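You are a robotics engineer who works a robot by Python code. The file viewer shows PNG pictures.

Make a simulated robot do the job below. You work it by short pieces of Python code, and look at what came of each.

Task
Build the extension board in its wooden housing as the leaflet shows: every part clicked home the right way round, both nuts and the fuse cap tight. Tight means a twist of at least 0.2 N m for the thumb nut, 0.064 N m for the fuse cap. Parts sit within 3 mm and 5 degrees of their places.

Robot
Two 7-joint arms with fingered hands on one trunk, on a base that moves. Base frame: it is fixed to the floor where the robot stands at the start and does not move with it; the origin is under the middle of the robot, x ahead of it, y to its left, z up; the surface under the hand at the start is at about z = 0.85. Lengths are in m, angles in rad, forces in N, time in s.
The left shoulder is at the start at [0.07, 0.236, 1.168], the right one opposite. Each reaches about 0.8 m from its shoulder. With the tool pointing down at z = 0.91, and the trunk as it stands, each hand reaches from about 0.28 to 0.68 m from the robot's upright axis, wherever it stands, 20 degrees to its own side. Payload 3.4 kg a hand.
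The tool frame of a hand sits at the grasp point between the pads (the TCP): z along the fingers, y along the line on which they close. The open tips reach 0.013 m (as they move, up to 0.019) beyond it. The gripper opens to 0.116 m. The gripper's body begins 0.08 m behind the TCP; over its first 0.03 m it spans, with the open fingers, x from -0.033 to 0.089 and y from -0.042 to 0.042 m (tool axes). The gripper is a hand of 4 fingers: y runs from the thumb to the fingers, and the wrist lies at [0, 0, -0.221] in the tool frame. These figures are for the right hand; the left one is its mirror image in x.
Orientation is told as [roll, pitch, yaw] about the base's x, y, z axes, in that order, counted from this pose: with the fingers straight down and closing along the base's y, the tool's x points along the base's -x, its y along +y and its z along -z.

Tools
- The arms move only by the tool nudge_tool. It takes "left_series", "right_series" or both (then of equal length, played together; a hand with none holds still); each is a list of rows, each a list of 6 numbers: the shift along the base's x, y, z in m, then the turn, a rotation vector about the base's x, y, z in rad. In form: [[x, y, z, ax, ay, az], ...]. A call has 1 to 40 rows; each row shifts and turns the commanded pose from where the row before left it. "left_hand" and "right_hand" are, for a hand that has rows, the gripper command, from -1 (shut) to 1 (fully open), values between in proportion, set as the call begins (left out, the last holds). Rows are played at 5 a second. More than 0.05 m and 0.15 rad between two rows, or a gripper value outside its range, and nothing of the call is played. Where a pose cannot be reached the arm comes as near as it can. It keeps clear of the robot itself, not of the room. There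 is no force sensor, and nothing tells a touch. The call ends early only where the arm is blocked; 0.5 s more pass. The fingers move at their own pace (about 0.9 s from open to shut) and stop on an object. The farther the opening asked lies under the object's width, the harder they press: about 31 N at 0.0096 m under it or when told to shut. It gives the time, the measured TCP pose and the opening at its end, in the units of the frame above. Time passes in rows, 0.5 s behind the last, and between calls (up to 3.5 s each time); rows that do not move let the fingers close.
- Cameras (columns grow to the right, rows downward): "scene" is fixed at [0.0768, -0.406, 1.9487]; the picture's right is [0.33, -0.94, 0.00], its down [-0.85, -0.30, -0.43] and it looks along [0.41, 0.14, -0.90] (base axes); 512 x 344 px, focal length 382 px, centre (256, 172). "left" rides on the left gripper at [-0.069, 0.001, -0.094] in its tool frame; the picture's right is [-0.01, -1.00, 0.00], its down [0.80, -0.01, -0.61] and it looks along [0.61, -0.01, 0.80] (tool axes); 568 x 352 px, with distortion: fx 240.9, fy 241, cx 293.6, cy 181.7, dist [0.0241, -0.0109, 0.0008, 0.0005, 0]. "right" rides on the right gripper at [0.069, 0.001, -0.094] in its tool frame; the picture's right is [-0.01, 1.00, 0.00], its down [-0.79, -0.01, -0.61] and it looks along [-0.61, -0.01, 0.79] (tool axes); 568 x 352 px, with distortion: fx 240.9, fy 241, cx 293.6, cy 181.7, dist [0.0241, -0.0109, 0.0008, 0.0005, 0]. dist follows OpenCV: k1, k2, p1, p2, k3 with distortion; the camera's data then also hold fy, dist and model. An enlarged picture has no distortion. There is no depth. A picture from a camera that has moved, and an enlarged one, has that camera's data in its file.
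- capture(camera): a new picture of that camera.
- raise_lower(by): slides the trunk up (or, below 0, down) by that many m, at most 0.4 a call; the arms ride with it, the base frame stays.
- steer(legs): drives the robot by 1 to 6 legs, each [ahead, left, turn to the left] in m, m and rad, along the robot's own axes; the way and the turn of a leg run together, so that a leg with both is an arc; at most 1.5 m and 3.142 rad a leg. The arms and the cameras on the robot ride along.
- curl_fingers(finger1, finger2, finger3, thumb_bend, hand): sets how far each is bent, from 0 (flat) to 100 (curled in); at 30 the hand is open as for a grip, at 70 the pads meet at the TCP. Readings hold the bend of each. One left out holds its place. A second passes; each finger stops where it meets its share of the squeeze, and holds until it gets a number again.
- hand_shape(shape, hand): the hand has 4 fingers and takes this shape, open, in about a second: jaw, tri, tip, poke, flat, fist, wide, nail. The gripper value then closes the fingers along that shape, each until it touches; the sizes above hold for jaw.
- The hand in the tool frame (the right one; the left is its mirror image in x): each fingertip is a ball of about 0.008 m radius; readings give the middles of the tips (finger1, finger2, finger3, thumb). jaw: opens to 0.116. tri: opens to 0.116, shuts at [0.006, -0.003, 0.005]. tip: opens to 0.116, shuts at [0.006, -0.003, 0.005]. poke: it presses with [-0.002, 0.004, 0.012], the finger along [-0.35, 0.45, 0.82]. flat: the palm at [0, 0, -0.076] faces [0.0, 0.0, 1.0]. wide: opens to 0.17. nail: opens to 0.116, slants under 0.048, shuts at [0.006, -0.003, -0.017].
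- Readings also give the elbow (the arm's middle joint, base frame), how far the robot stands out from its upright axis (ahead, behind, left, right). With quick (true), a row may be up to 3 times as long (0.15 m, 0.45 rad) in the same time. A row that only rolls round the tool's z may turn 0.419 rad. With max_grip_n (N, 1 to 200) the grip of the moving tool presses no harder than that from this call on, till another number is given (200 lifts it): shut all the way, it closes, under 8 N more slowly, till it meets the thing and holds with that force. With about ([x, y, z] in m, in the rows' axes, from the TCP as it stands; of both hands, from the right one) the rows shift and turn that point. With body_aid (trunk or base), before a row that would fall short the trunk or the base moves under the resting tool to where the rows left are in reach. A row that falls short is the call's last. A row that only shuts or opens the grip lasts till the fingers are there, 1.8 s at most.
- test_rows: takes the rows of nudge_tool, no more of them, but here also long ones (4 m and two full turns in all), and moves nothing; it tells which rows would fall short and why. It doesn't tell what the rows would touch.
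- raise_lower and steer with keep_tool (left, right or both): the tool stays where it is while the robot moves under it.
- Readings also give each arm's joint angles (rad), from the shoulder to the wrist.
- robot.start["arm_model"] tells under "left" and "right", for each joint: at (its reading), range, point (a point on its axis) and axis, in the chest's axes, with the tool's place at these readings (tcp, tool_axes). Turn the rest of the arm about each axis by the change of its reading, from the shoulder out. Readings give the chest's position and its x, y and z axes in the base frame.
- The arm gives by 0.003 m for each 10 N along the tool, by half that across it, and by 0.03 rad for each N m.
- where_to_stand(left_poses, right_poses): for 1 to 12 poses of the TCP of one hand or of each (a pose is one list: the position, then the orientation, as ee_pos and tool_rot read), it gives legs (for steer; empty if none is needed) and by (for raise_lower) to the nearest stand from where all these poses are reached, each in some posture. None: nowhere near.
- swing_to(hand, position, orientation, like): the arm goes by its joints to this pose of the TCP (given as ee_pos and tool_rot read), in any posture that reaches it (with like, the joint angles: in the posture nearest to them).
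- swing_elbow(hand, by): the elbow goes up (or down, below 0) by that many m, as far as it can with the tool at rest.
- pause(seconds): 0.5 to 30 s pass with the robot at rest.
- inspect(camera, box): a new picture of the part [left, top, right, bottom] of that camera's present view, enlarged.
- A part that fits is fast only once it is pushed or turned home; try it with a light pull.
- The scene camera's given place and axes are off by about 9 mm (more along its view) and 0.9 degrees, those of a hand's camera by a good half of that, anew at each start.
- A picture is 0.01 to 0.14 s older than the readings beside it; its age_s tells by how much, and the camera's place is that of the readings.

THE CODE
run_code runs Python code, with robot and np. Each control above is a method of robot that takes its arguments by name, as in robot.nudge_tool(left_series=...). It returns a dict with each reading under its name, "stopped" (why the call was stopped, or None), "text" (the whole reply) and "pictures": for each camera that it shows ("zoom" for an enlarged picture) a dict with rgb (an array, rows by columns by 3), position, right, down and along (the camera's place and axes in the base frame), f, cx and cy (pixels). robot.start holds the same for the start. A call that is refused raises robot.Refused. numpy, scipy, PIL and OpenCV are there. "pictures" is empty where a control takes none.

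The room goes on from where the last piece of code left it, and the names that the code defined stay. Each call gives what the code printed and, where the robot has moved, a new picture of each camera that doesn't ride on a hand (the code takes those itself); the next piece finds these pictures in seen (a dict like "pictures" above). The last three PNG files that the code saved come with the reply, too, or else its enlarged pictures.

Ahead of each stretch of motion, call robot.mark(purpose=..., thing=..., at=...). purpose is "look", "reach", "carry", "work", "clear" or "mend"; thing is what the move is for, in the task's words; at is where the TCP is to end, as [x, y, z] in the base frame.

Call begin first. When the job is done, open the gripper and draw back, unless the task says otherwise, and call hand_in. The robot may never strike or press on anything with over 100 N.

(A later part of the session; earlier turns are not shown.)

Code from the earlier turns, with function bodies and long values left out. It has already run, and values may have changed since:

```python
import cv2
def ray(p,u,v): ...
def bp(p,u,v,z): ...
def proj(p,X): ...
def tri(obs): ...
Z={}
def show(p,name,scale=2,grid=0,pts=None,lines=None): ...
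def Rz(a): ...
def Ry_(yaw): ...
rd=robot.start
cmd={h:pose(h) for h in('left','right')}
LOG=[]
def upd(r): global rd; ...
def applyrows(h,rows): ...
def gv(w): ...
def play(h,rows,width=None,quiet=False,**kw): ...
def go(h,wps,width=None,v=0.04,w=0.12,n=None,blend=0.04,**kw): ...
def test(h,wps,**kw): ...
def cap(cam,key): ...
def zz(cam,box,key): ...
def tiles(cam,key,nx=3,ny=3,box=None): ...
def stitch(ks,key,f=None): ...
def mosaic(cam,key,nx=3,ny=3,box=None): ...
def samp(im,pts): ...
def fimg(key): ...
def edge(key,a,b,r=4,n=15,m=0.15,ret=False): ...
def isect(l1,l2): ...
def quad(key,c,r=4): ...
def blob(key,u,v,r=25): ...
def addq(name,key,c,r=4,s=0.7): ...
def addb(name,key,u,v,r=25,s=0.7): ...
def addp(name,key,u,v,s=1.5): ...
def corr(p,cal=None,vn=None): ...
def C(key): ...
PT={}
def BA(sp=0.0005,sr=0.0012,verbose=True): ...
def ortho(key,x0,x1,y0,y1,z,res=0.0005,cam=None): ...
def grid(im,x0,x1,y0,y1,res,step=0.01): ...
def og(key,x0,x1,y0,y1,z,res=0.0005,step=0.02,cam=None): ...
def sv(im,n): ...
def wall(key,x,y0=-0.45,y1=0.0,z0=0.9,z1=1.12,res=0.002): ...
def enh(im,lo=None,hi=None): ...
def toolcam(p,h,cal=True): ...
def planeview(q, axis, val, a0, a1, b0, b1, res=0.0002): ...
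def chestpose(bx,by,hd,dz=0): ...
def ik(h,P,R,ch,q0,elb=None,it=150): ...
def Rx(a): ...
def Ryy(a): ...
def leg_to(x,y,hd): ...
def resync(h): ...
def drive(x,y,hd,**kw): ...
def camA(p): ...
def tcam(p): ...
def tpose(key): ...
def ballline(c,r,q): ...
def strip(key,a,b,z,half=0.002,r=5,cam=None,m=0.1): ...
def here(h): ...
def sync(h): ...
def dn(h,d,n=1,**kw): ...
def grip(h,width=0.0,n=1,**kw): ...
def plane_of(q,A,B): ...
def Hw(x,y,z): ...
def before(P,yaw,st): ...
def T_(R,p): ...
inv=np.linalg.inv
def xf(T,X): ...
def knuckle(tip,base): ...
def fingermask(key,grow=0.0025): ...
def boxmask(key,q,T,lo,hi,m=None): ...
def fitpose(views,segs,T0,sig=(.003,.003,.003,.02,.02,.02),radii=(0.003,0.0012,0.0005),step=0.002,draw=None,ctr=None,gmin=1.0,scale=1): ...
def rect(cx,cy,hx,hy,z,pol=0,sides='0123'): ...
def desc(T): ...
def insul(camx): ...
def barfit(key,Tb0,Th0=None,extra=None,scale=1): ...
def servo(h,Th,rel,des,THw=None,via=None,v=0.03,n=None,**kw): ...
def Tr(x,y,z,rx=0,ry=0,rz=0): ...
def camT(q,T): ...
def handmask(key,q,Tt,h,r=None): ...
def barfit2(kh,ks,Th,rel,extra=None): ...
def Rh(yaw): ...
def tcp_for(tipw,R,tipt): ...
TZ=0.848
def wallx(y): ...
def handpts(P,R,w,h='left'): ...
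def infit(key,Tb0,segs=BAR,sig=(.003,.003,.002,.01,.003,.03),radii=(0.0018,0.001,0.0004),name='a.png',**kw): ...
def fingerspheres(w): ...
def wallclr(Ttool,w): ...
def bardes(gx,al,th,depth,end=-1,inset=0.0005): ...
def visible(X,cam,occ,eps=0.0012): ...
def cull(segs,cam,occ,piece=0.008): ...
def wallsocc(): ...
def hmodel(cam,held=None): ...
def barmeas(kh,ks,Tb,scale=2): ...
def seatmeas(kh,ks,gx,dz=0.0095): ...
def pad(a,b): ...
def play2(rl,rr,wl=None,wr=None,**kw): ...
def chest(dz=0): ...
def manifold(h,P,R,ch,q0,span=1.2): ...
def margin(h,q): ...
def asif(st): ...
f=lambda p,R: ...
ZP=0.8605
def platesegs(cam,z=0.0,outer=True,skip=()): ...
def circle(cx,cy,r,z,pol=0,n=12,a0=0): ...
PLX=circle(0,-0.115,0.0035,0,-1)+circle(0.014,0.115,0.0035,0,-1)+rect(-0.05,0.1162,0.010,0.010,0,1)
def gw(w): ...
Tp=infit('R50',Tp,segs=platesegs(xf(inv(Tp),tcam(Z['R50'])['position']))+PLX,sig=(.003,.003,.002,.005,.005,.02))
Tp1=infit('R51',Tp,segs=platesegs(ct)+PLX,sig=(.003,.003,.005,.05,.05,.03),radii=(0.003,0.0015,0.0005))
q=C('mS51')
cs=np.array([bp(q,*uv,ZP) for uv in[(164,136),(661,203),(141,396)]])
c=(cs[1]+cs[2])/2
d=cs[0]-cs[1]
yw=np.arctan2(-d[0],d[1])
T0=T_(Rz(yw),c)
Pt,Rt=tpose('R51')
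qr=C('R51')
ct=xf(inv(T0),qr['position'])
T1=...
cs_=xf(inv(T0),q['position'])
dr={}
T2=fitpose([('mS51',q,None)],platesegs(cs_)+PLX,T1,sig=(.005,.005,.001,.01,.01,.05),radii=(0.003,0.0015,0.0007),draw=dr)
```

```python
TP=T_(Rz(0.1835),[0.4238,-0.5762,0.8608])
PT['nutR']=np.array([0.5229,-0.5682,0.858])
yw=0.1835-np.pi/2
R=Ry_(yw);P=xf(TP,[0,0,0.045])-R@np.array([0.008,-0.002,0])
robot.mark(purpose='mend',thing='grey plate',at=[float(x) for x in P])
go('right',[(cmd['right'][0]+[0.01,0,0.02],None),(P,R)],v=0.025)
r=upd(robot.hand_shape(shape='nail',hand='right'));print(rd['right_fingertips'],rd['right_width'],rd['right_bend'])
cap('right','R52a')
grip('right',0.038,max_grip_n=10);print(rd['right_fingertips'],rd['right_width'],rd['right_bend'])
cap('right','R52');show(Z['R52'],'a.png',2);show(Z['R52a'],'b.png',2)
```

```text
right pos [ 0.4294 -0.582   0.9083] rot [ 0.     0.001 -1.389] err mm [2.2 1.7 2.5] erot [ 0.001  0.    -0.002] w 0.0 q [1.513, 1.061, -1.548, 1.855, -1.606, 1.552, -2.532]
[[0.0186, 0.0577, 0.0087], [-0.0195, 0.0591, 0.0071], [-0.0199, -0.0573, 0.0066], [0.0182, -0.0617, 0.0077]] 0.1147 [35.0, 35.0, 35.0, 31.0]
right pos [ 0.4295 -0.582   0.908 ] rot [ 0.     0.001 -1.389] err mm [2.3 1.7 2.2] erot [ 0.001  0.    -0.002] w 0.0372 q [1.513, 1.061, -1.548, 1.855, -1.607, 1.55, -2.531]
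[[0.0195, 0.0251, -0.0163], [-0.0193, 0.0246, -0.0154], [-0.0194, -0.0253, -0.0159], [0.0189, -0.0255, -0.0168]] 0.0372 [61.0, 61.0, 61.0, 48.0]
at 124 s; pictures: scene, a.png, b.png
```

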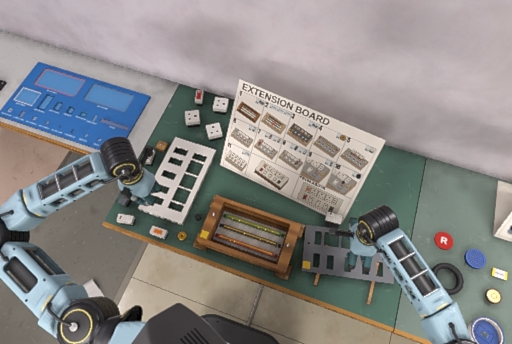

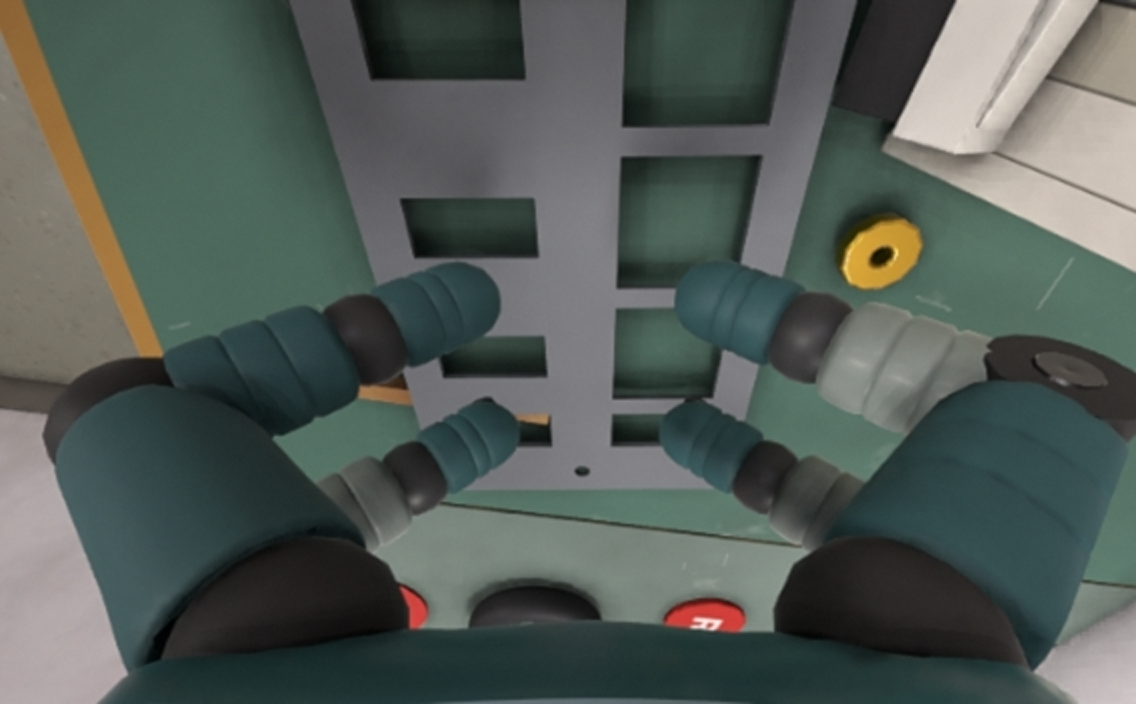

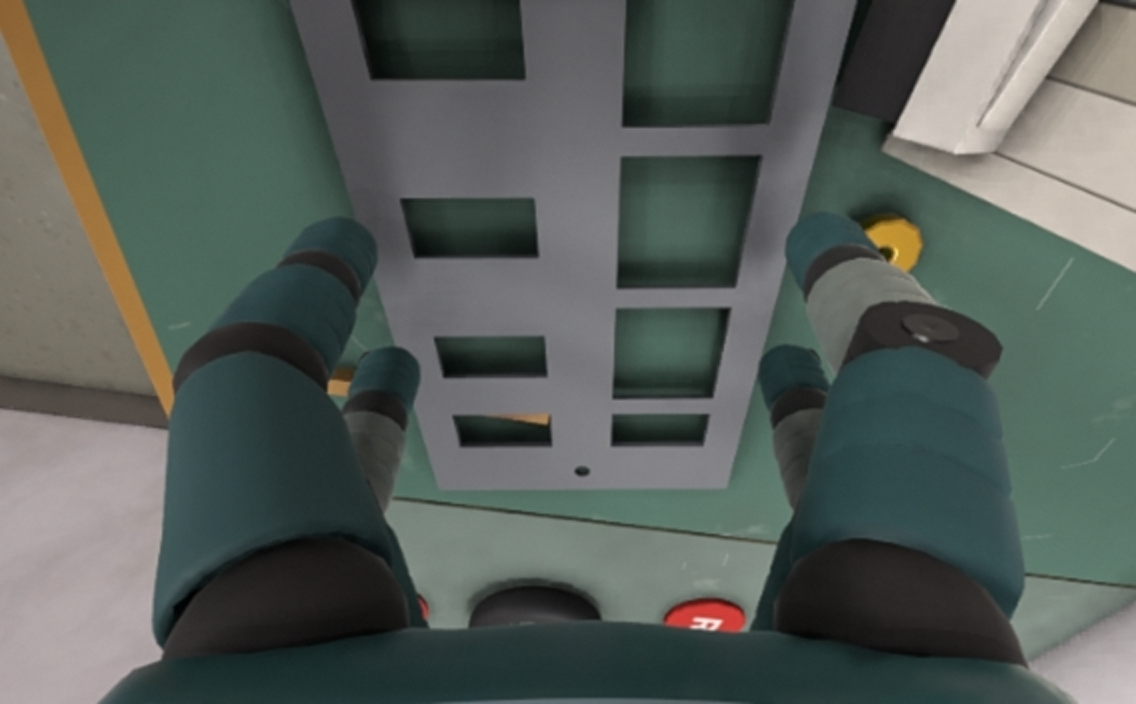

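```python
zz('right',[195,180,295,250],'t');a=Z['t']['rgb'];qa=tcam(Z['t'])
tips=np.array(rd['right_fingertips'])
L=[np.array(ballline(t,0.008,qa)) for t in tips]
show(qa,'a.png',2,lines=L,pts=tips)
zz('right',[305,180,405,250],'t');qb=tcam(Z['t'])
show(qb,'b.png',2,lines=[np.array(ballline(t,0.008,qb)) for t in tips],pts=tips)
q=tcam(Z['R52'])
im=planeview(q,0,-0.0193,-0.08,0.08,-0.06,0.005,0.00015);print(im.shape);sv(im,'c.png')
for l in LOG[-8:]: print(l['time'],l['right_ee_pos'],l['right_width'],l['right_fingertips'])
```

```text
(434, 1067, 3)
113.4 [0.363, -0.5594, 0.9871] 0.1647 [[0.019, 0.0857, -0.0069], [-0.0192, 0.0854, -0.0067], [-0.0193, -0.0872, -0.0068], [0.0183, -0.09, -0.0102]]
115.2 [0.3611, -0.5841, 0.8811] 0.1485 [[0.0191, 0.0823, -0.0047], [-0.0193, 0.082, -0.0054], [-0.0187, -0.082, -0.0049], [0.0192, -0.0818, -0.0055]]
116.4 [0.3622, -0.5851, 0.8559] 0.1486 [[0.0182, 0.0816, -0.0062], [-0.0193, 0.082, -0.0054], [-0.0187, -0.082, -0.0049], [0.0192, -0.0818, -0.0055]]
117.7 [0.3614, -0.5843, 0.8601] 0.1367 [[0.0186, 0.0746, -0.0013], [-0.019, 0.075, -0.0017], [-0.0184, -0.0712, 0.0021], [0.019, -0.0699, 0.0012]]
119.4 [0.3616, -0.584, 0.882] 0.0091 [[0.0191, 0.0087, 0.0044], [-0.019, 0.0118, 0.0033], [-0.0188, -0.0098, 0.0034], [0.0188, -0.0129, 0.0042]]
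121.3 [0.4294, -0.582, 0.9083] 0.0 [[0.019, 0.0053, 0.0054], [-0.0182, 0.0051, 0.0038], [-0.0194, -0.0042, 0.004], [0.0197, -0.0038, 0.0024]]
122.2 [0.4295, -0.582, 0.908] 0.1147 [[0.0186, 0.0577, 0.0087], [-0.0195, 0.0591, 0.0071], [-0.0199, -0.0573, 0.0066], [0.0182, -0.0617, 0.0077]]
124.1 [0.4295, -0.582, 0.908] 0.0372 [[0.0195, 0.0251, -0.0163], [-0.0193, 0.0246, -0.0154], [-0.0194, -0.0253, -0.0159], [0.0189, -0.0255, -0.0168]]
at 124 s; pictures: a.png, b.png, c.png
```

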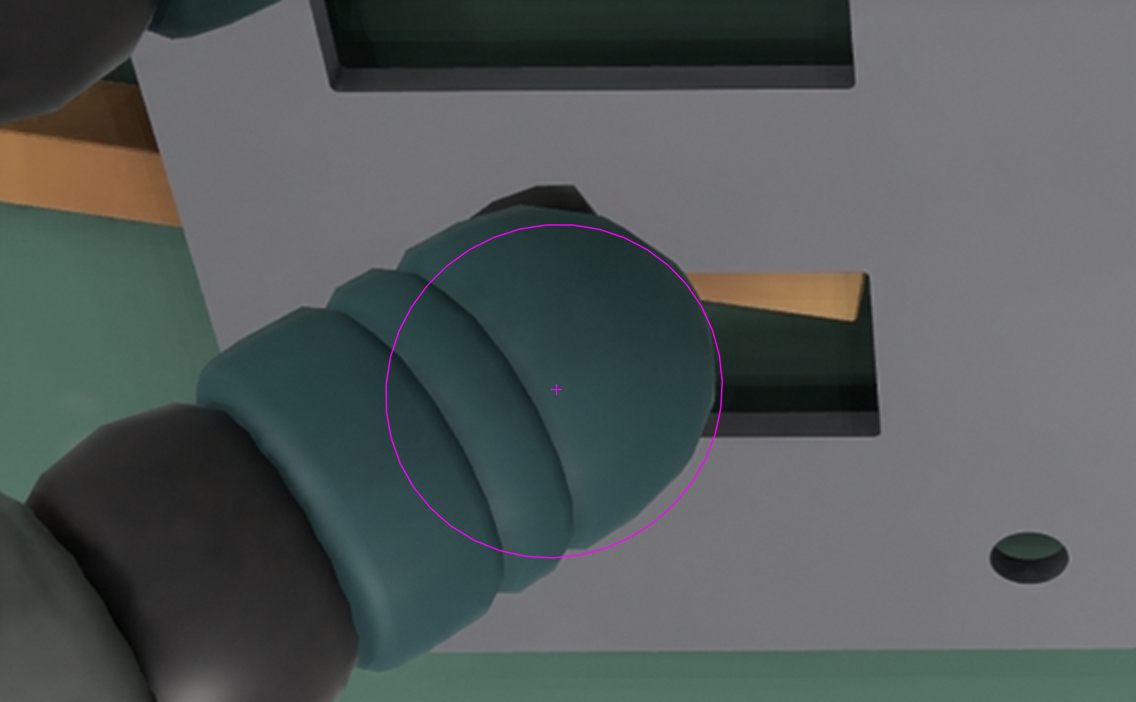

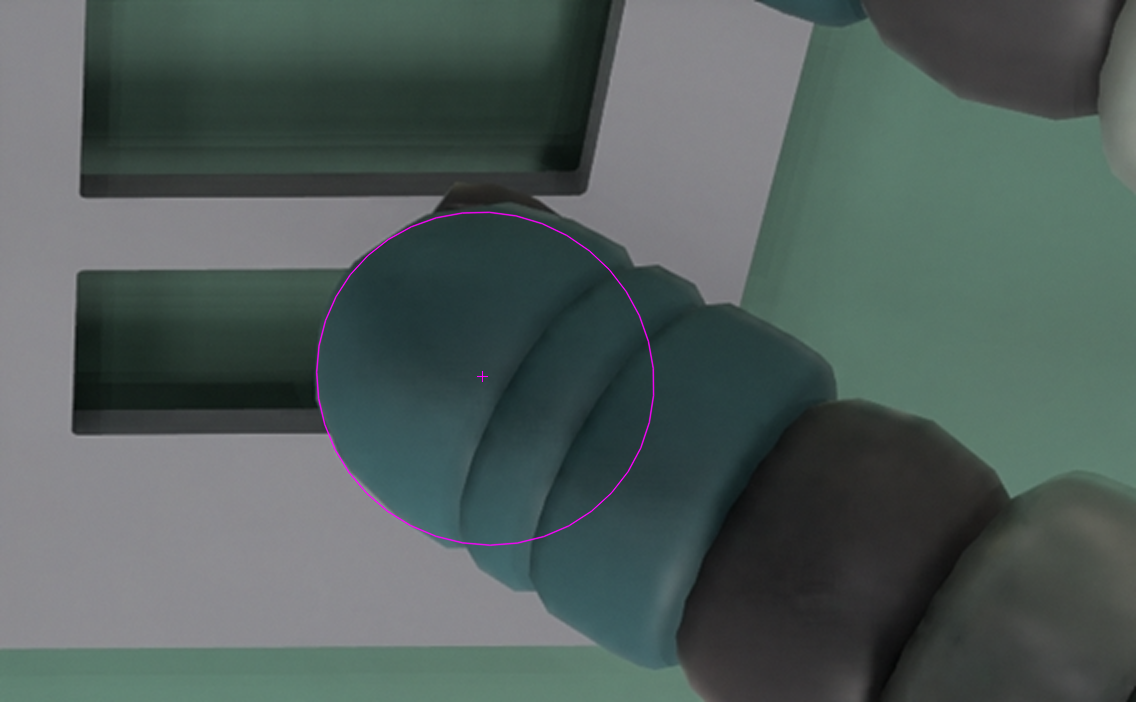

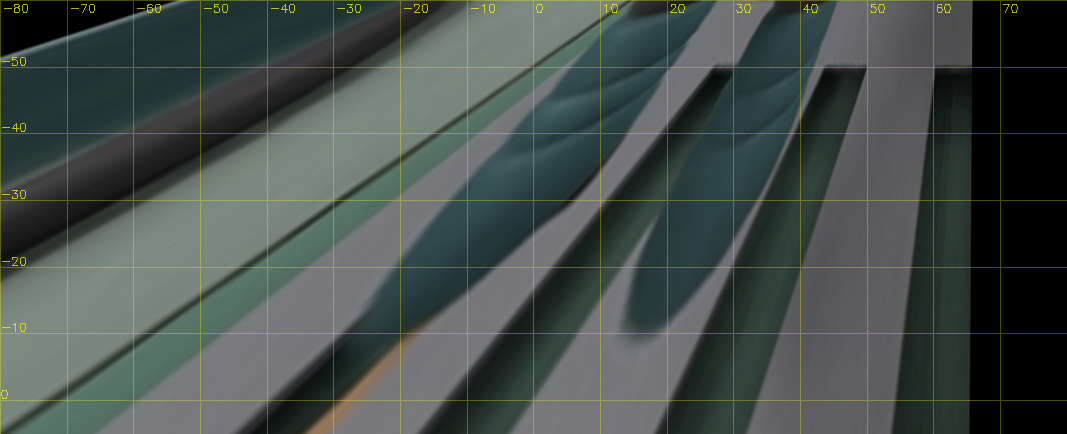

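```python
q=tcam(Z['R52'])
sv(planeview(q,'x',-0.0193,-0.08,0.08,-0.06,0.005,0.00015),'a.png')
sv(planeview(q,'x',0.0192,-0.08,0.08,-0.06,0.005,0.00015),'b.png')
Pt,Rt=tpose('R52');Tt=T_(Rt,Pt);Tp=inv(Tt)@TP
def tipmask(key,r0=0.011):
    p=Z[key];q=tcam(p);h=p['cam'];im=p['rgb'].astype(float);m=fingermask(key)
    return m
ct=xf(inv(Tp),q['position'])
Tp=infit('R52',Tp,segs=platesegs(ct)+PLX,sig=(.003,.003,.002,.01,.01,.02),radii=(0.003,0.0015,0.0005),name='c.png',scale=2)
print(desc(Tt@Tp));print(desc(inv(Tp)))
```

```text
fit n=297 med=0.059mm inl=0.94 dx=[ 0.3 -0.2 -0.7  1.8  2.2 -2.8]
[ 424.13 -576.35  860.12] rv [  1.5   2.4 180.7]
[ 4.2  -8.17 47.36] rv [2216.  2220.8    1.2]
at 124 s; pictures: a.png, b.png, c.png
```

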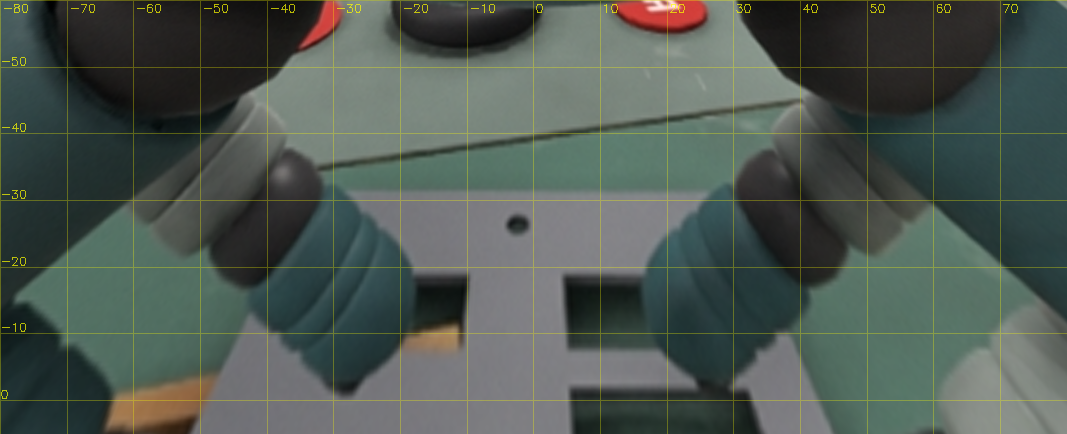

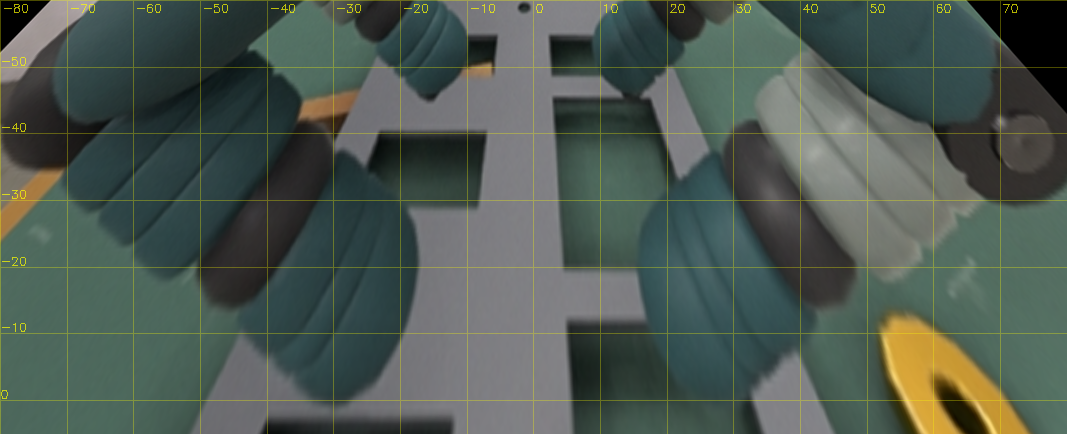

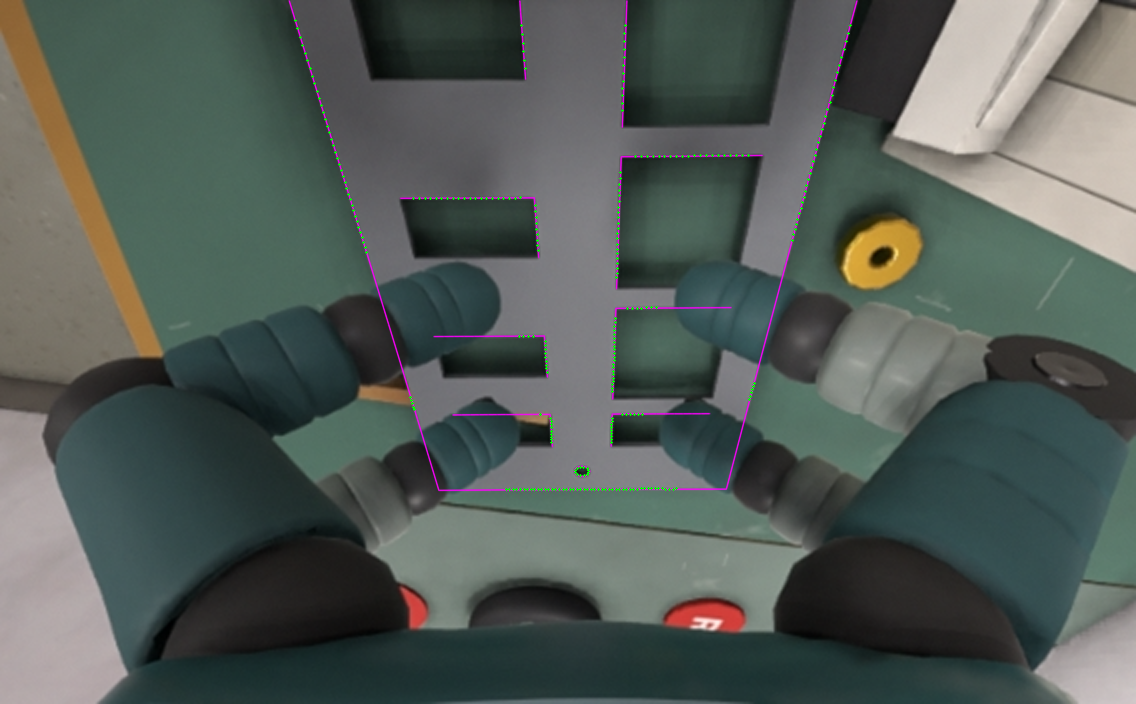

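```python
TP=T_(Rz(0.1815),[0.4240,-0.5763,0.8604])
zz('right',[400,0,568,104],'t');show(Z['t'],'a.png',2);Z['Rsw']=Z['t']
zz('scene',[318,200,358,227],'Ssw');show(Z['Ssw'],'b.png',2)
q=camT(C('mS51'),TP);sv(og('mS51',-0.10,0.13,-0.14,0.15,-0.003,res=0.0003,step=0.01,cam=q),'c.png')
print(Z['Rsw']['rgb'].shape,Z['Ssw']['rgb'].shape)
```

```text
(351, 568, 3) (344, 512, 3)
at 124 s; pictures: a.png, b.png, c.png
```

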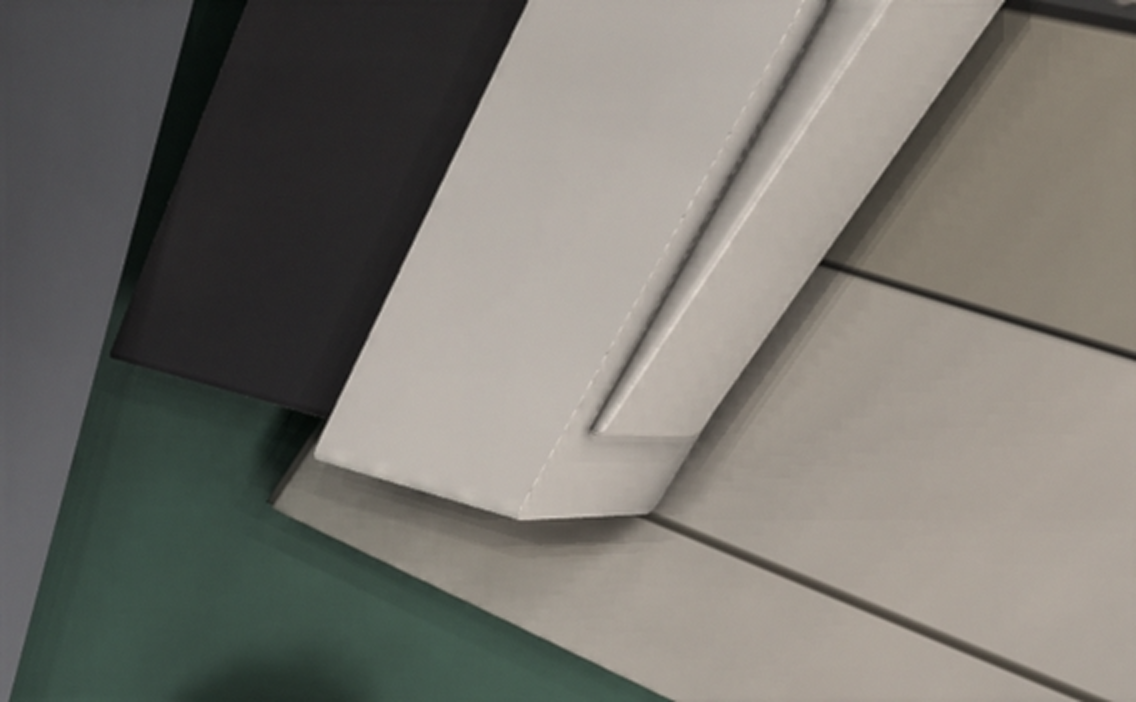

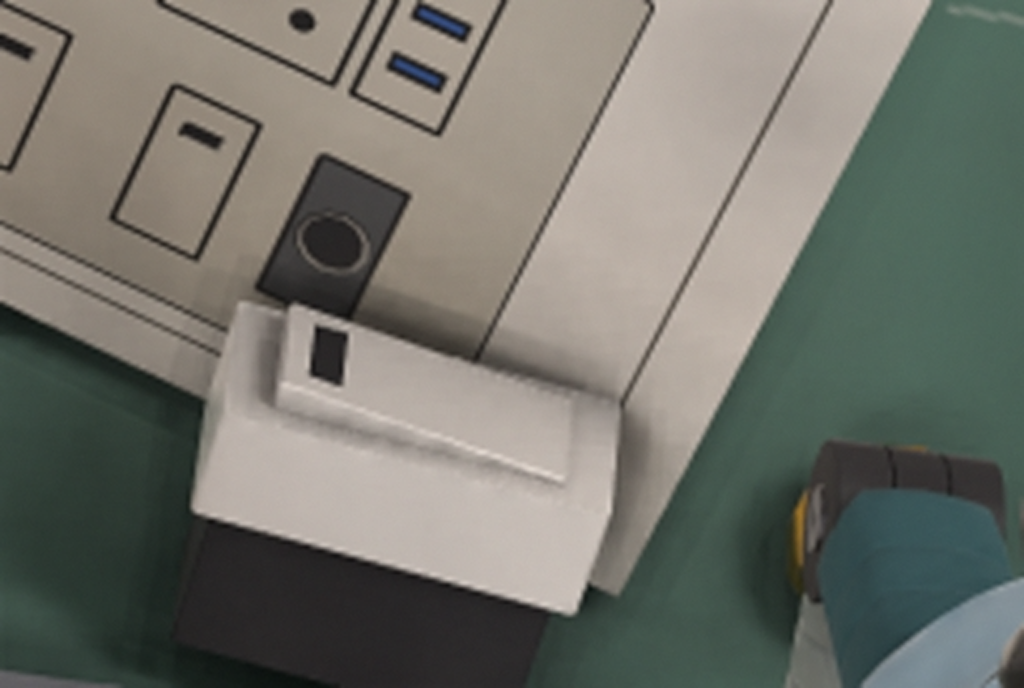

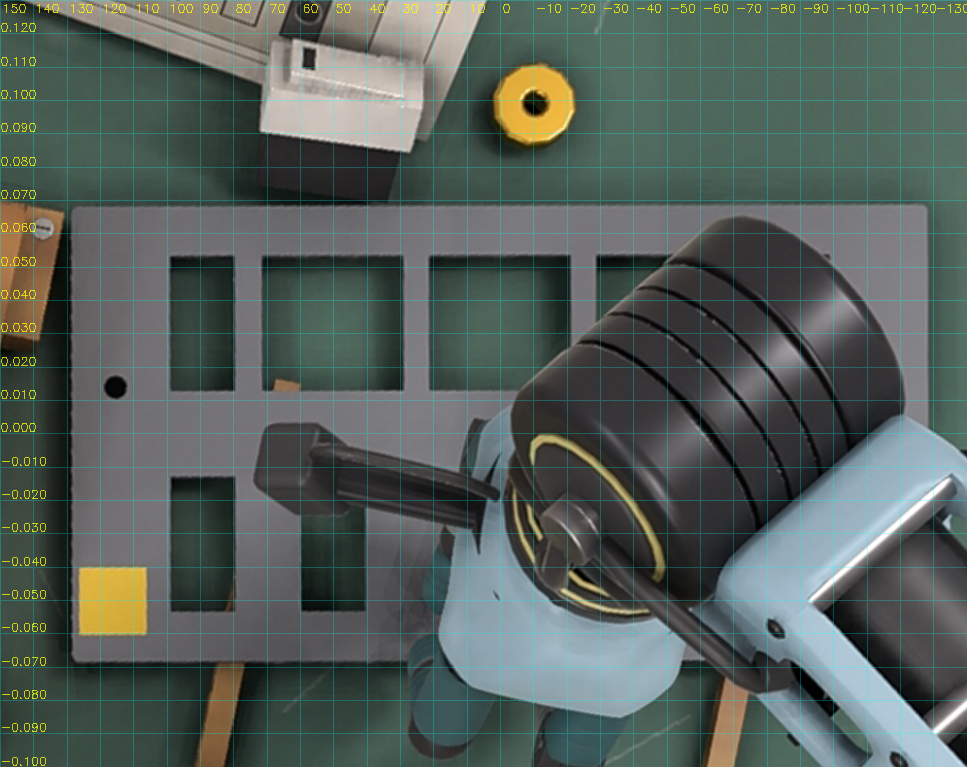

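```python
qa=C('Rsw');qb=C('Ssw');h=lambda u:(u+.5)/2-.5
for nm,a,b in[('top near R',(520,520),(612,508)),('head low near R',(316,458),(576,614)),('top far R',(648,513),(619,403)),('leaf corner',(275,505),(619,597))]:
    X,e=tri([(qa,h(a[0]),h(a[1])),(qb,h(b[0]),h(b[1]))]);print(nm,X,xf(inv(TP),X),np.round(e,4))
print('body',xf(inv(TP),bp(qa,h(112),h(355),TZ)))
for uv in[(205,402),(240,302)]: print(xf(inv(TP),bp(qb,h(uv[0]),h(uv[1]),0.882)))
print(PT['leafBR'],PT['leafBL'],PT['leafTR'])
cap('scene','S52');show(C('S52'),'a.png',3,pts=[PT['leafBR'],PT['leafBL'],PT['leafTR']])
```

```text
top near R [ 0.5035 -0.5324  0.8903] [0.0861 0.0288 0.0299] [0.0004 0.0004]
head low near R [ 0.4932 -0.5323  0.8816] [0.076  0.0308 0.0212] [0.0003 0.0003]
top far R [ 0.5205 -0.5316  0.8794] [0.103  0.0266 0.019 ] [0.0004 0.0004]
leaf corner [ 0.5051 -0.5389  0.86  ] [ 0.0865  0.0222 -0.0004] [0.0001 0.0001]
body [ 0.0747  0.0315 -0.0124]
[0.0953 0.0747 0.0216]
[0.108  0.0715 0.0216]
[ 0.5073 -0.5385  0.8544] [ 0.5738 -0.1242  0.8515] [ 0.656  -0.5624  1.1143]
at 124 s; pictures: a.png
```

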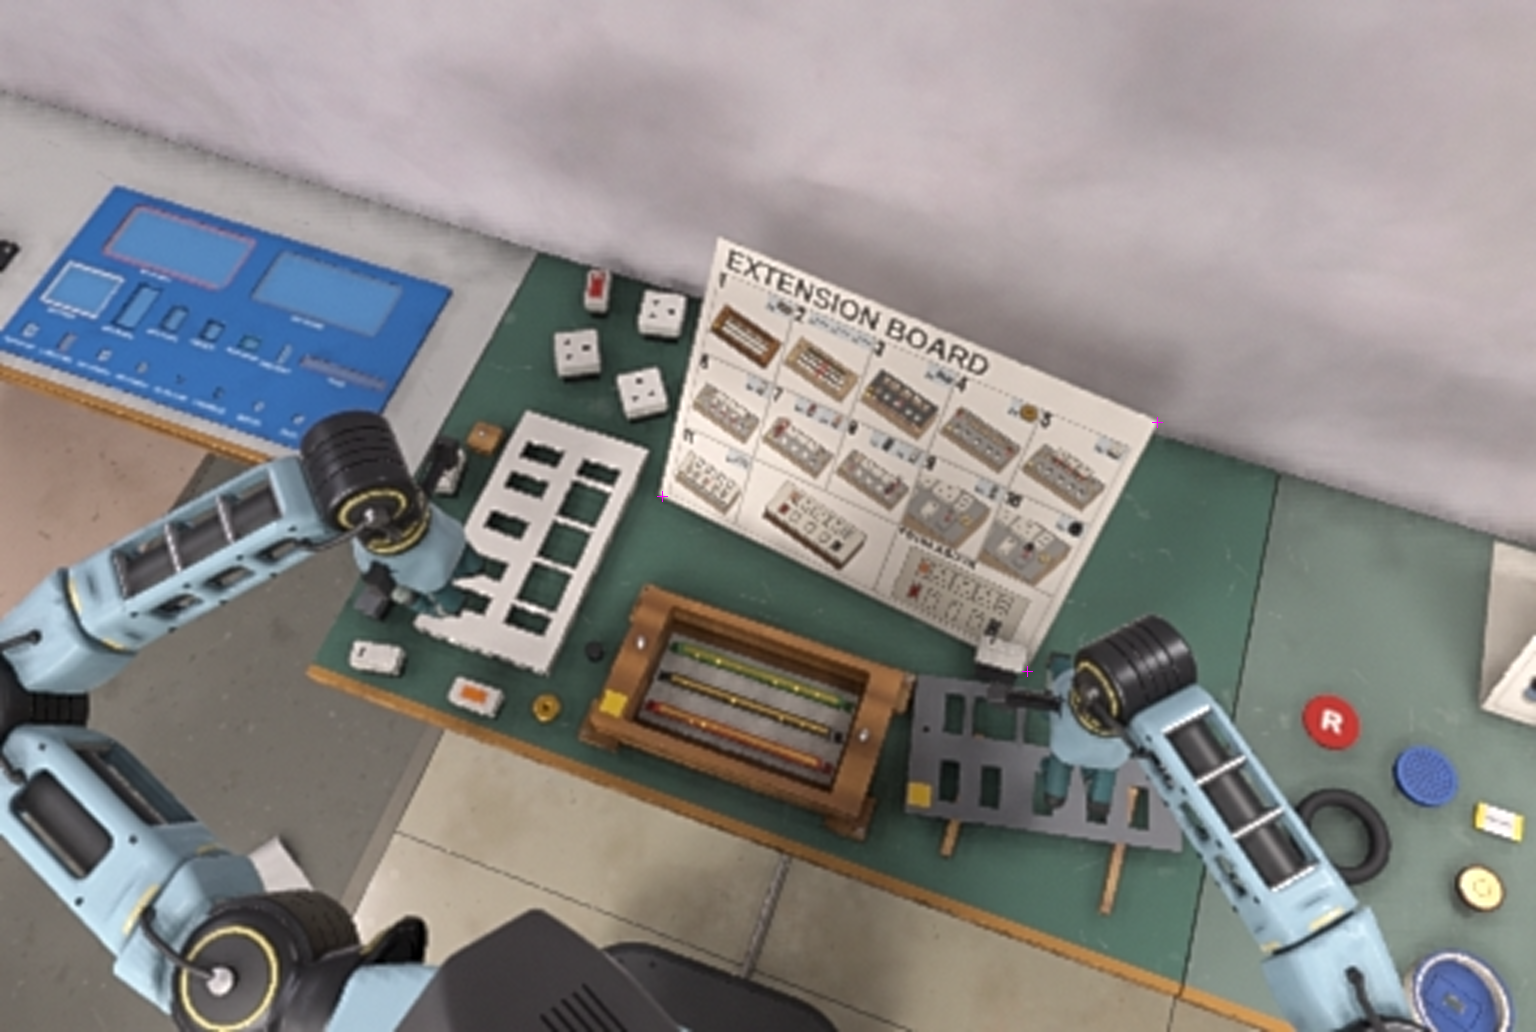

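```python
zz('scene',[316,206,356,233],'Ssw2');show(Z['Ssw2'],'a.png',2)
cap('left','L52')
# is the switch visible from the left camera?
print(proj(C('L52'),np.array([[0.5,-0.51,0.87]])))
```

```text
[[-1375.1237   844.208 ]]
at 124 s; pictures: a.png
```

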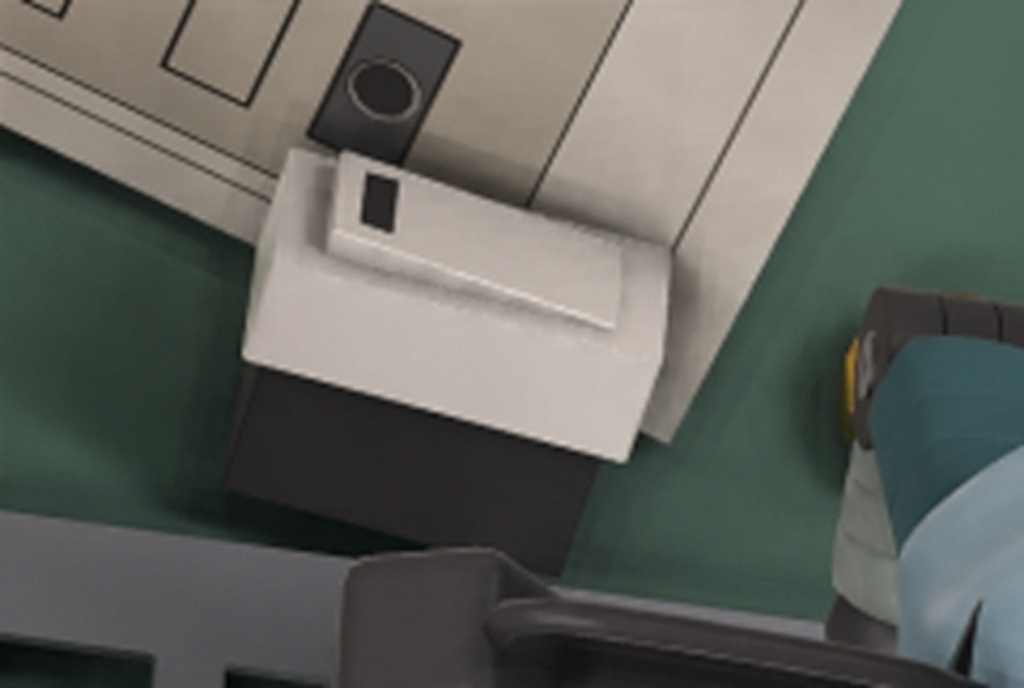

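```python
qb=C('Ssw2')
for nm,a,b in[('top near R',(520,520),(662,355)),('head low near R',(316,458),(625,461)),('top far R',(648,513),(670,249)),('body',(112,355),(560,577))]:
    X,e=tri([(qa,h(a[0]),h(a[1])),(qb,h(b[0]),h(b[1]))]);print(nm,X,xf(inv(TP),X),np.round(e,4))
```

```text
top near R [ 0.5035 -0.5324  0.8903] [0.0861 0.0289 0.0299] [0.0004 0.0004]
head low near R [ 0.4931 -0.5322  0.8818] [0.0759 0.0309 0.0214] [0.0004 0.0004]
top far R [ 0.5207 -0.5316  0.8791] [0.1032 0.0265 0.0187] [0.0004 0.0004]
body [ 0.4831 -0.53    0.8663] [0.0664 0.0349 0.0059] [0.0003 0.0003]
at 124 s; pictures: none, as the robot has not moved
```

```python
Rg=Ry_(0.1815-np.pi/2)
P=xf(TP,[0.001,0.0695,0.003])
robot.mark(purpose='reach',thing='grey plate',at=[float(x) for x in xf(TP,[0.001,0.0695,-0.0175])])
go('right',[(P+[0,0,0.02],Rg),(P,Rg)],v=0.025,blend=0.03)
cap('right','R53');q=tcam(Z['R53'])
Pt,Rt=tpose('R53');Tt=T_(Rt,Pt);Tp=inv(Tt)@TP
ct=xf(inv(Tp),q['position'])
Tp=infit('R53',Tp,segs=platesegs(ct)+PLX,sig=(.003,.003,.002,.01,.01,.02),radii=(0.003,0.0015,0.0005),name='a.png',scale=2)
print(desc(Tt@Tp));print(xf(inv(Tp),np.array(rd['right_fingertips'])))
```

```text
right pos [ 0.4121 -0.5066  0.8647] rot [ 0.     0.001 -1.391] err mm [-0.3  1.2  1.3] erot [ 0.001  0.    -0.002] w 0.0376 q [1.468, 0.888, -1.625, 1.899, -1.679, 1.463, -2.307]
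  fit n=386 med=0.065mm inl=0.89 dx=[ 0.3 -0.5 -0.9 -0.7  3.9 -0.5]
[ 424.37 -576.71  859.49] rv [ -1.1   3.9 181. ]
[[ 0.0287  0.0882  0.0207]
 [ 0.0289  0.0505  0.0193]
 [-0.023   0.0493  0.0203]
 [-0.0226  0.0879  0.0206]]
at 126 s; pictures: scene, a.png
```

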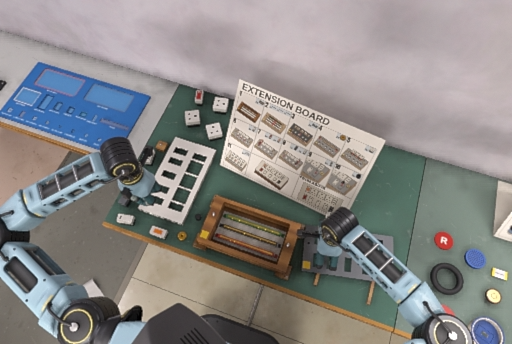

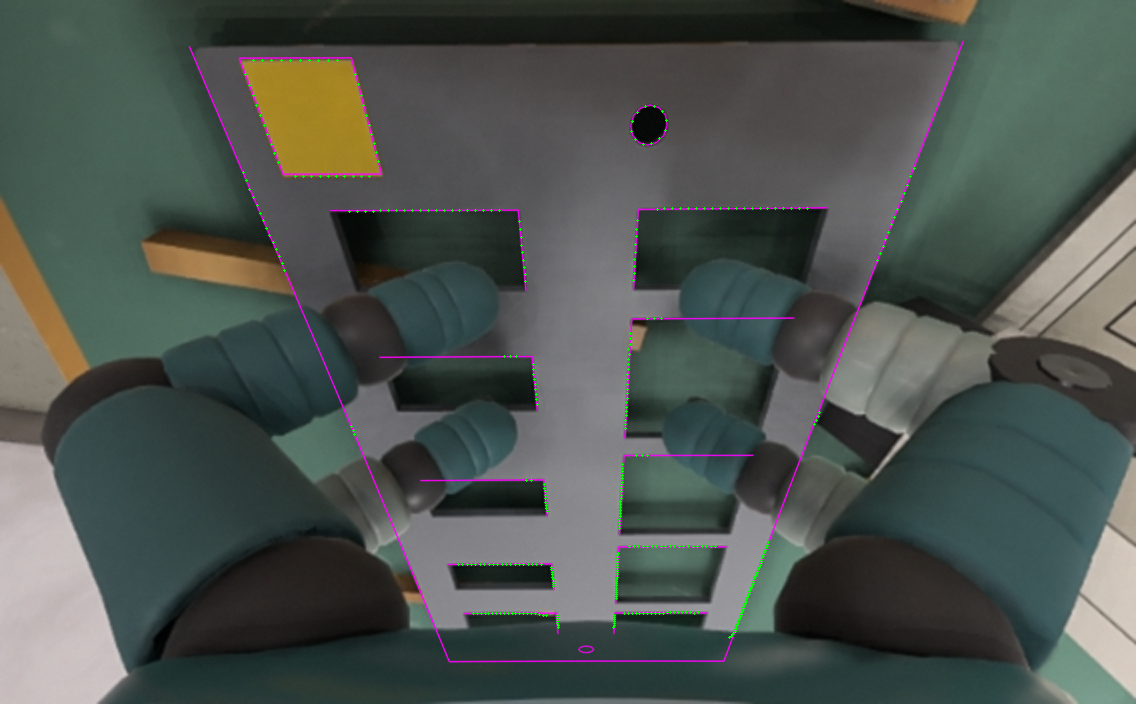

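```python
d=TP[:3,:3]@np.array([-0.0022,0.0005,0])
play('right',[list(d*0.7+[0,0,-0.005])+[0,0,0],list(d*0.3+[0,0,-0.007])+[0,0,0],[0,0,-0.006,0,0,0],[0,0,-0.0035,0,0,0],[0,0,-0.0015,0,0,0]])
def pl(key,Tp,name='a.png',sig=(.003,.003,.004,.03,.03,.02),radii=(0.003,0.0015,0.0005)):
    q=tcam(Z[key]);Pt,Rt=tpose(key);Tt=T_(Rt,Pt)
    ct=xf(inv(Tp),q['position'])
    Tp=infit(key,Tp,segs=platesegs(ct)+PLX[12:],sig=sig,radii=radii,name=name,scale=2,ctr=(0,0.07,0))
    print(' world',desc(Tt@Tp));print(' tips',np.round(xf(inv(Tp),np.array(Z[key]['rd']['right_fingertips']))*1000,1).tolist(),' tcp',np.round(inv(Tp)[:3,3]*1000,2))
    return Tp
cap('right','R54');Pt,Rt=tpose('R54');Tp=pl('R54',inv(T_(Rt,Pt))@TP)
```

```text
right pos [ 0.4123 -0.5073  0.8436] rot [ 0.    -0.001 -1.391] err mm [2.1 0.4 3.2] erot [-0.001 -0.    -0.002] w 0.0367 q [1.428, 0.883, -1.646, 1.885, -1.719, 1.422, -2.309]
  fit n=244 med=0.059mm inl=0.89 dx=[-1.2  0.3 -0.3  0.4  6.8 -0.3]
 world [ 422.71 -576.24  860.12] rv [ -0.2   6.9 181.2]
 tips [[27.1, 88.2, -0.2], [27.0, 50.7, 0.1], [-24.7, 49.3, -0.8], [-24.2, 87.9, -0.4]]  tcp [  1.37  69.03 -17.03]
at 128 s; pictures: scene, a.png
```

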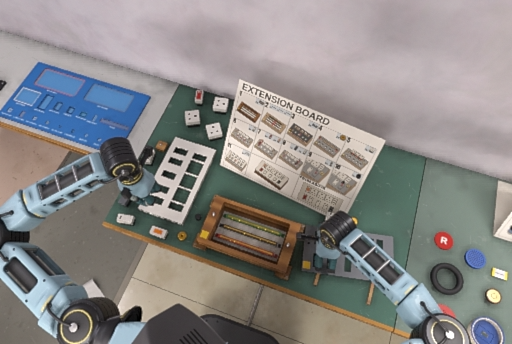

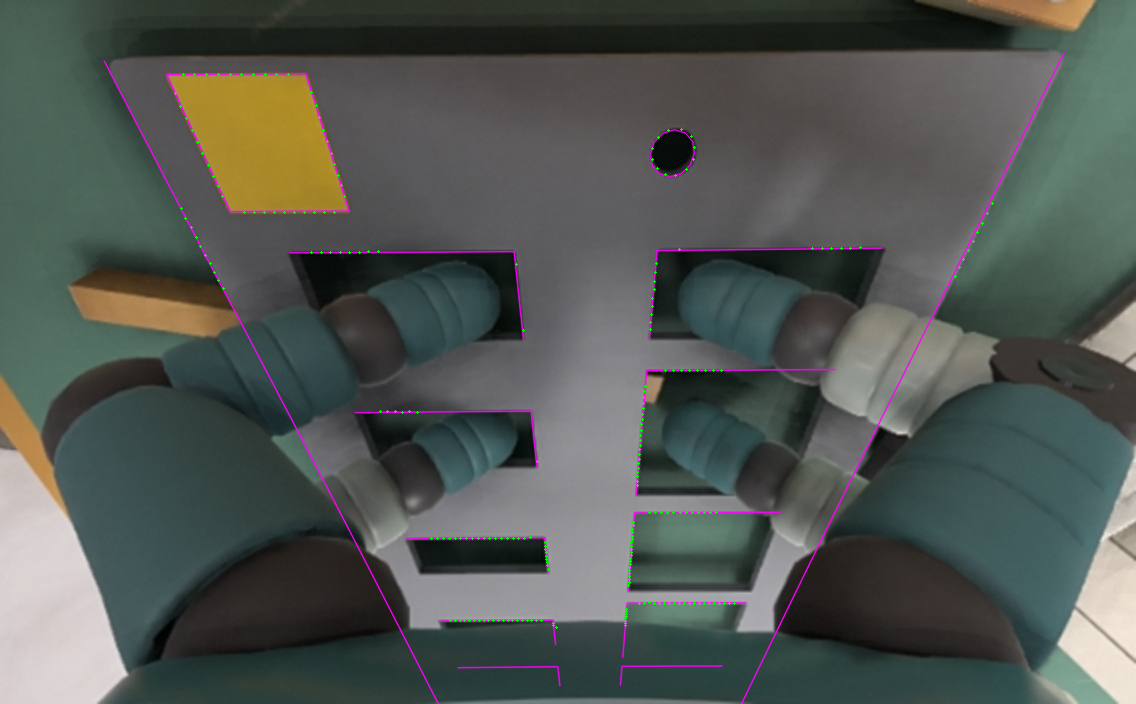

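```python
dn('right',[0,0,-0.002])
cap('right','R55');Tp=pl('R55',Tp)
a=Z['R54']['rgb'].astype(float);b=Z['R55']['rgb'].astype(float);sv(cv2.resize(np.clip(128+2*(b-a),0,255).astype(np.uint8),None,fx=2,fy=2),'b.png')
```

```text
right pos [ 0.4122 -0.5072  0.8435] rot [ 0.     0.001 -1.391] err mm [2.  0.5 5.1] erot [ 0.001  0.    -0.002] w 0.0366 q [1.426, 0.883, -1.646, 1.883, -1.717, 1.421, -2.311]
  fit n=243 med=0.061mm inl=0.90 dx=[ 0.  -0.   0.1 -1.3  1.2 -0.1]
 world [ 422.69 -576.21  860.16] rv [ -0.5   8.  180.9]
 tips [[27.4, 88.7, 0.2], [27.0, 50.7, -0.0], [-24.9, 50.4, 0.3], [-24.3, 88.0, -0.5]]  tcp [  1.37  69.09 -17.13]
at 128 s; pictures: scene, a.png, b.png
```

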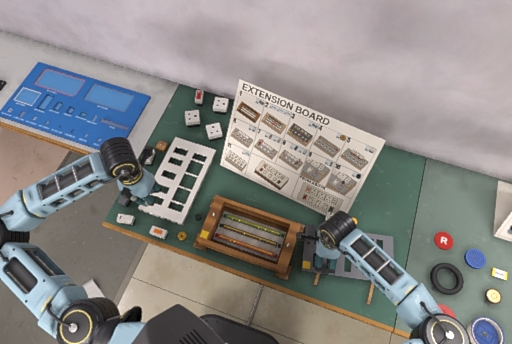

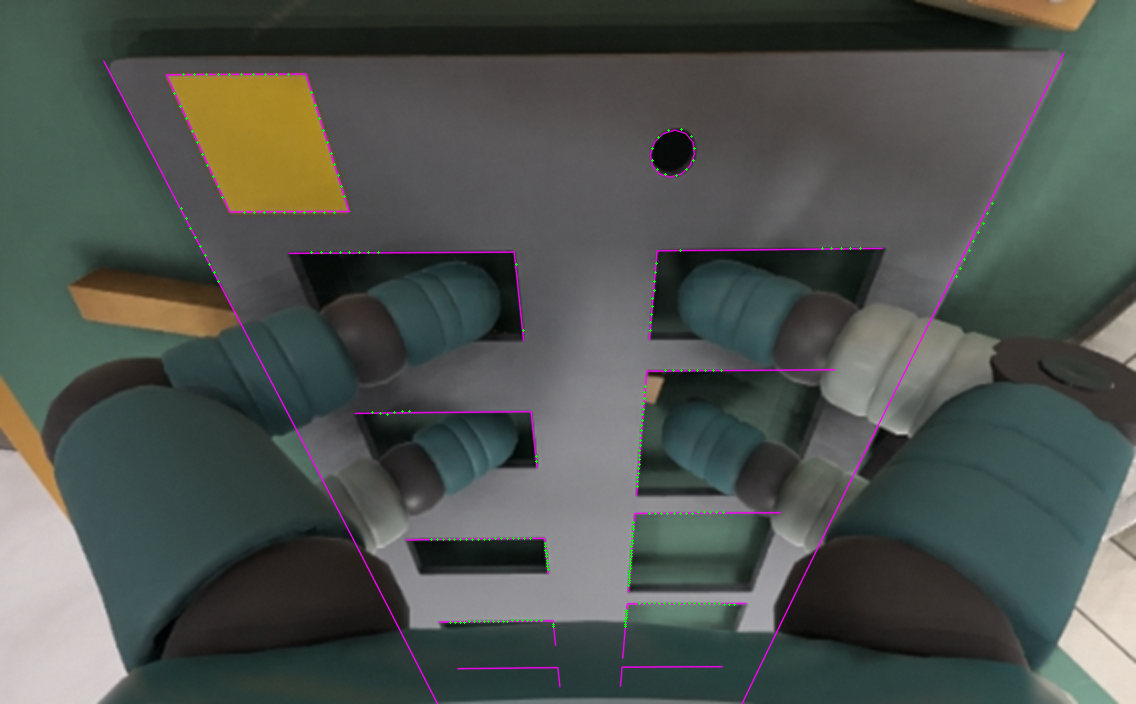

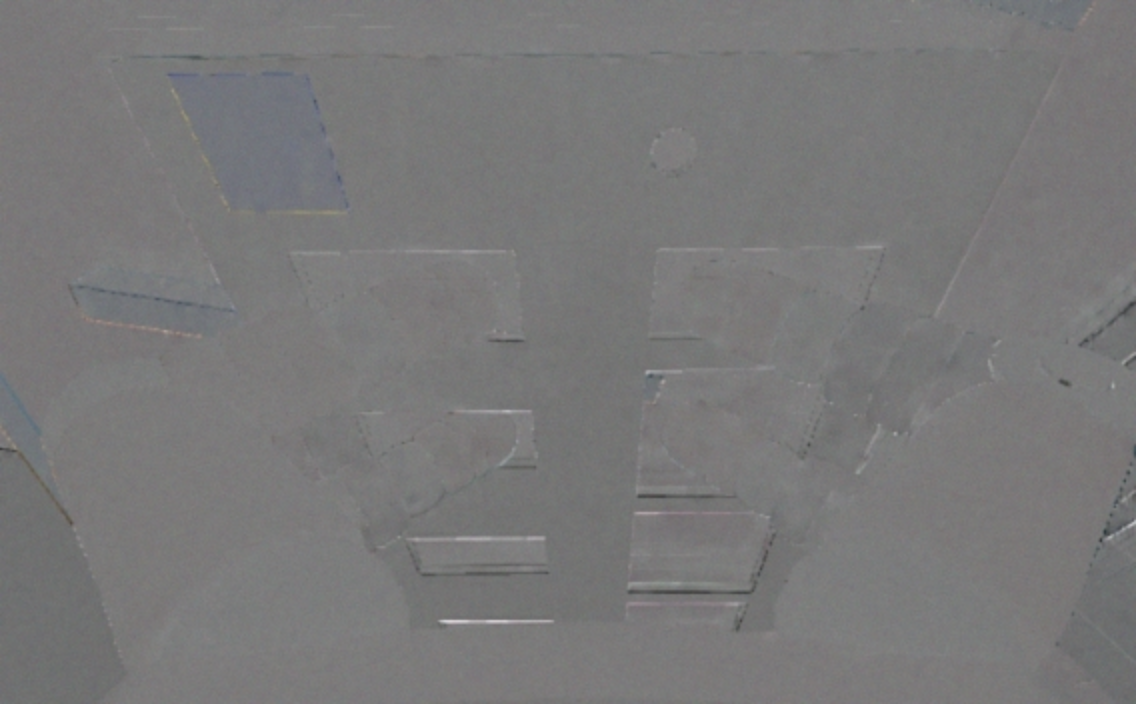

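```python
p=zz('right',[300,215,400,277],'t');q=camT(tcam(p),Tp);im=p['rgb'].astype(float).mean(-1)
for x0 in(0.02,0.025):
    zs=np.arange(-0.006,0.002,0.0002);uv=proj(q,np.array([[x0,0.0288,z] for z in zs]));print([(round(z*1000,1),int(samp(im[...,None],u[None])[0,0])) for z,u in zip(zs,uv)][::2])
dn('right',[-0.0005,0,0.0114],n=2)
cap('right','R56');Pt,Rt=tpose('R56');Tp=pl('R56',Tr(0,0,0.007)@Tp)
```

```text
Traceback (most recent call last):
  File "code113", line 4, in <module>
    zs=np.arange(-0.006,0.002,0.0002);uv=proj(q,np.array([[x0,0.0288,z] for z in zs]));print([(round(z*1000,1),int(samp(im[...,None],u[None])[0,0])) for z,u in zip(zs,uv)][::2])
                                                                                                                   ~~~~^^^^^^^^^^^^^^^^^^^^^^
  File "code15", line 5, in samp
    return np.stack([ndi.map_coordinates(im[...,c],[pts[...,1],pts[...,0]],order=1,mode='nearest') for c in range(3)],-1)
                                         ~~^^^^^^^
IndexError: index 1 is out of bounds for axis 2 with size 1
at 128 s; pictures: 555_zoom.png
```

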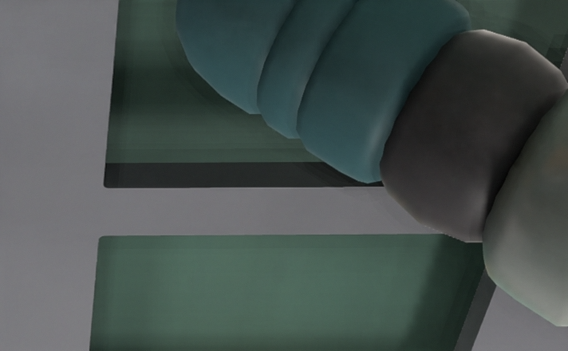

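```python
o,d=ray(q,140,187);X=o+d*(0-o[2])/d[2];o,d=ray(q,140,162.3);Y=o+d*(X[1]-o[1])/d[1];print(X,Y)
dn('right',[-0.0005,0,0.0114],n=2)
cap('right','R56');Pt,Rt=tpose('R56');Tp=pl('R56',Tr(0,0,0.007)@Tp)
```

```text
[0.0166 0.0284 0.    ] [ 0.0169  0.0284 -0.0029]
right pos [ 0.4106 -0.5069  0.8489] rot [ 0.002  0.001 -1.389] err mm [ 0.9  0.8 -0.9] erot [ 0.001 -0.002  0.   ] w 0.0388 q [1.44, 0.89, -1.635, 1.901, -1.707, 1.438, -2.304]
  fit n=280 med=0.062mm inl=0.90 dx=[ 0.7 -0.8 -0.6 -1.1  0.8 -0.8]
 world [ 424.09 -576.61  860.35] rv [ -2.8   8.6 182.3]
 tips [[26.5, 88.6, 7.2], [26.0, 51.1, 6.9], [-25.1, 51.4, 6.1], [-25.7, 88.5, 5.9]]  tcp [ 0.61 69.91 -9.51]
at 129 s; pictures: scene, a.png
```

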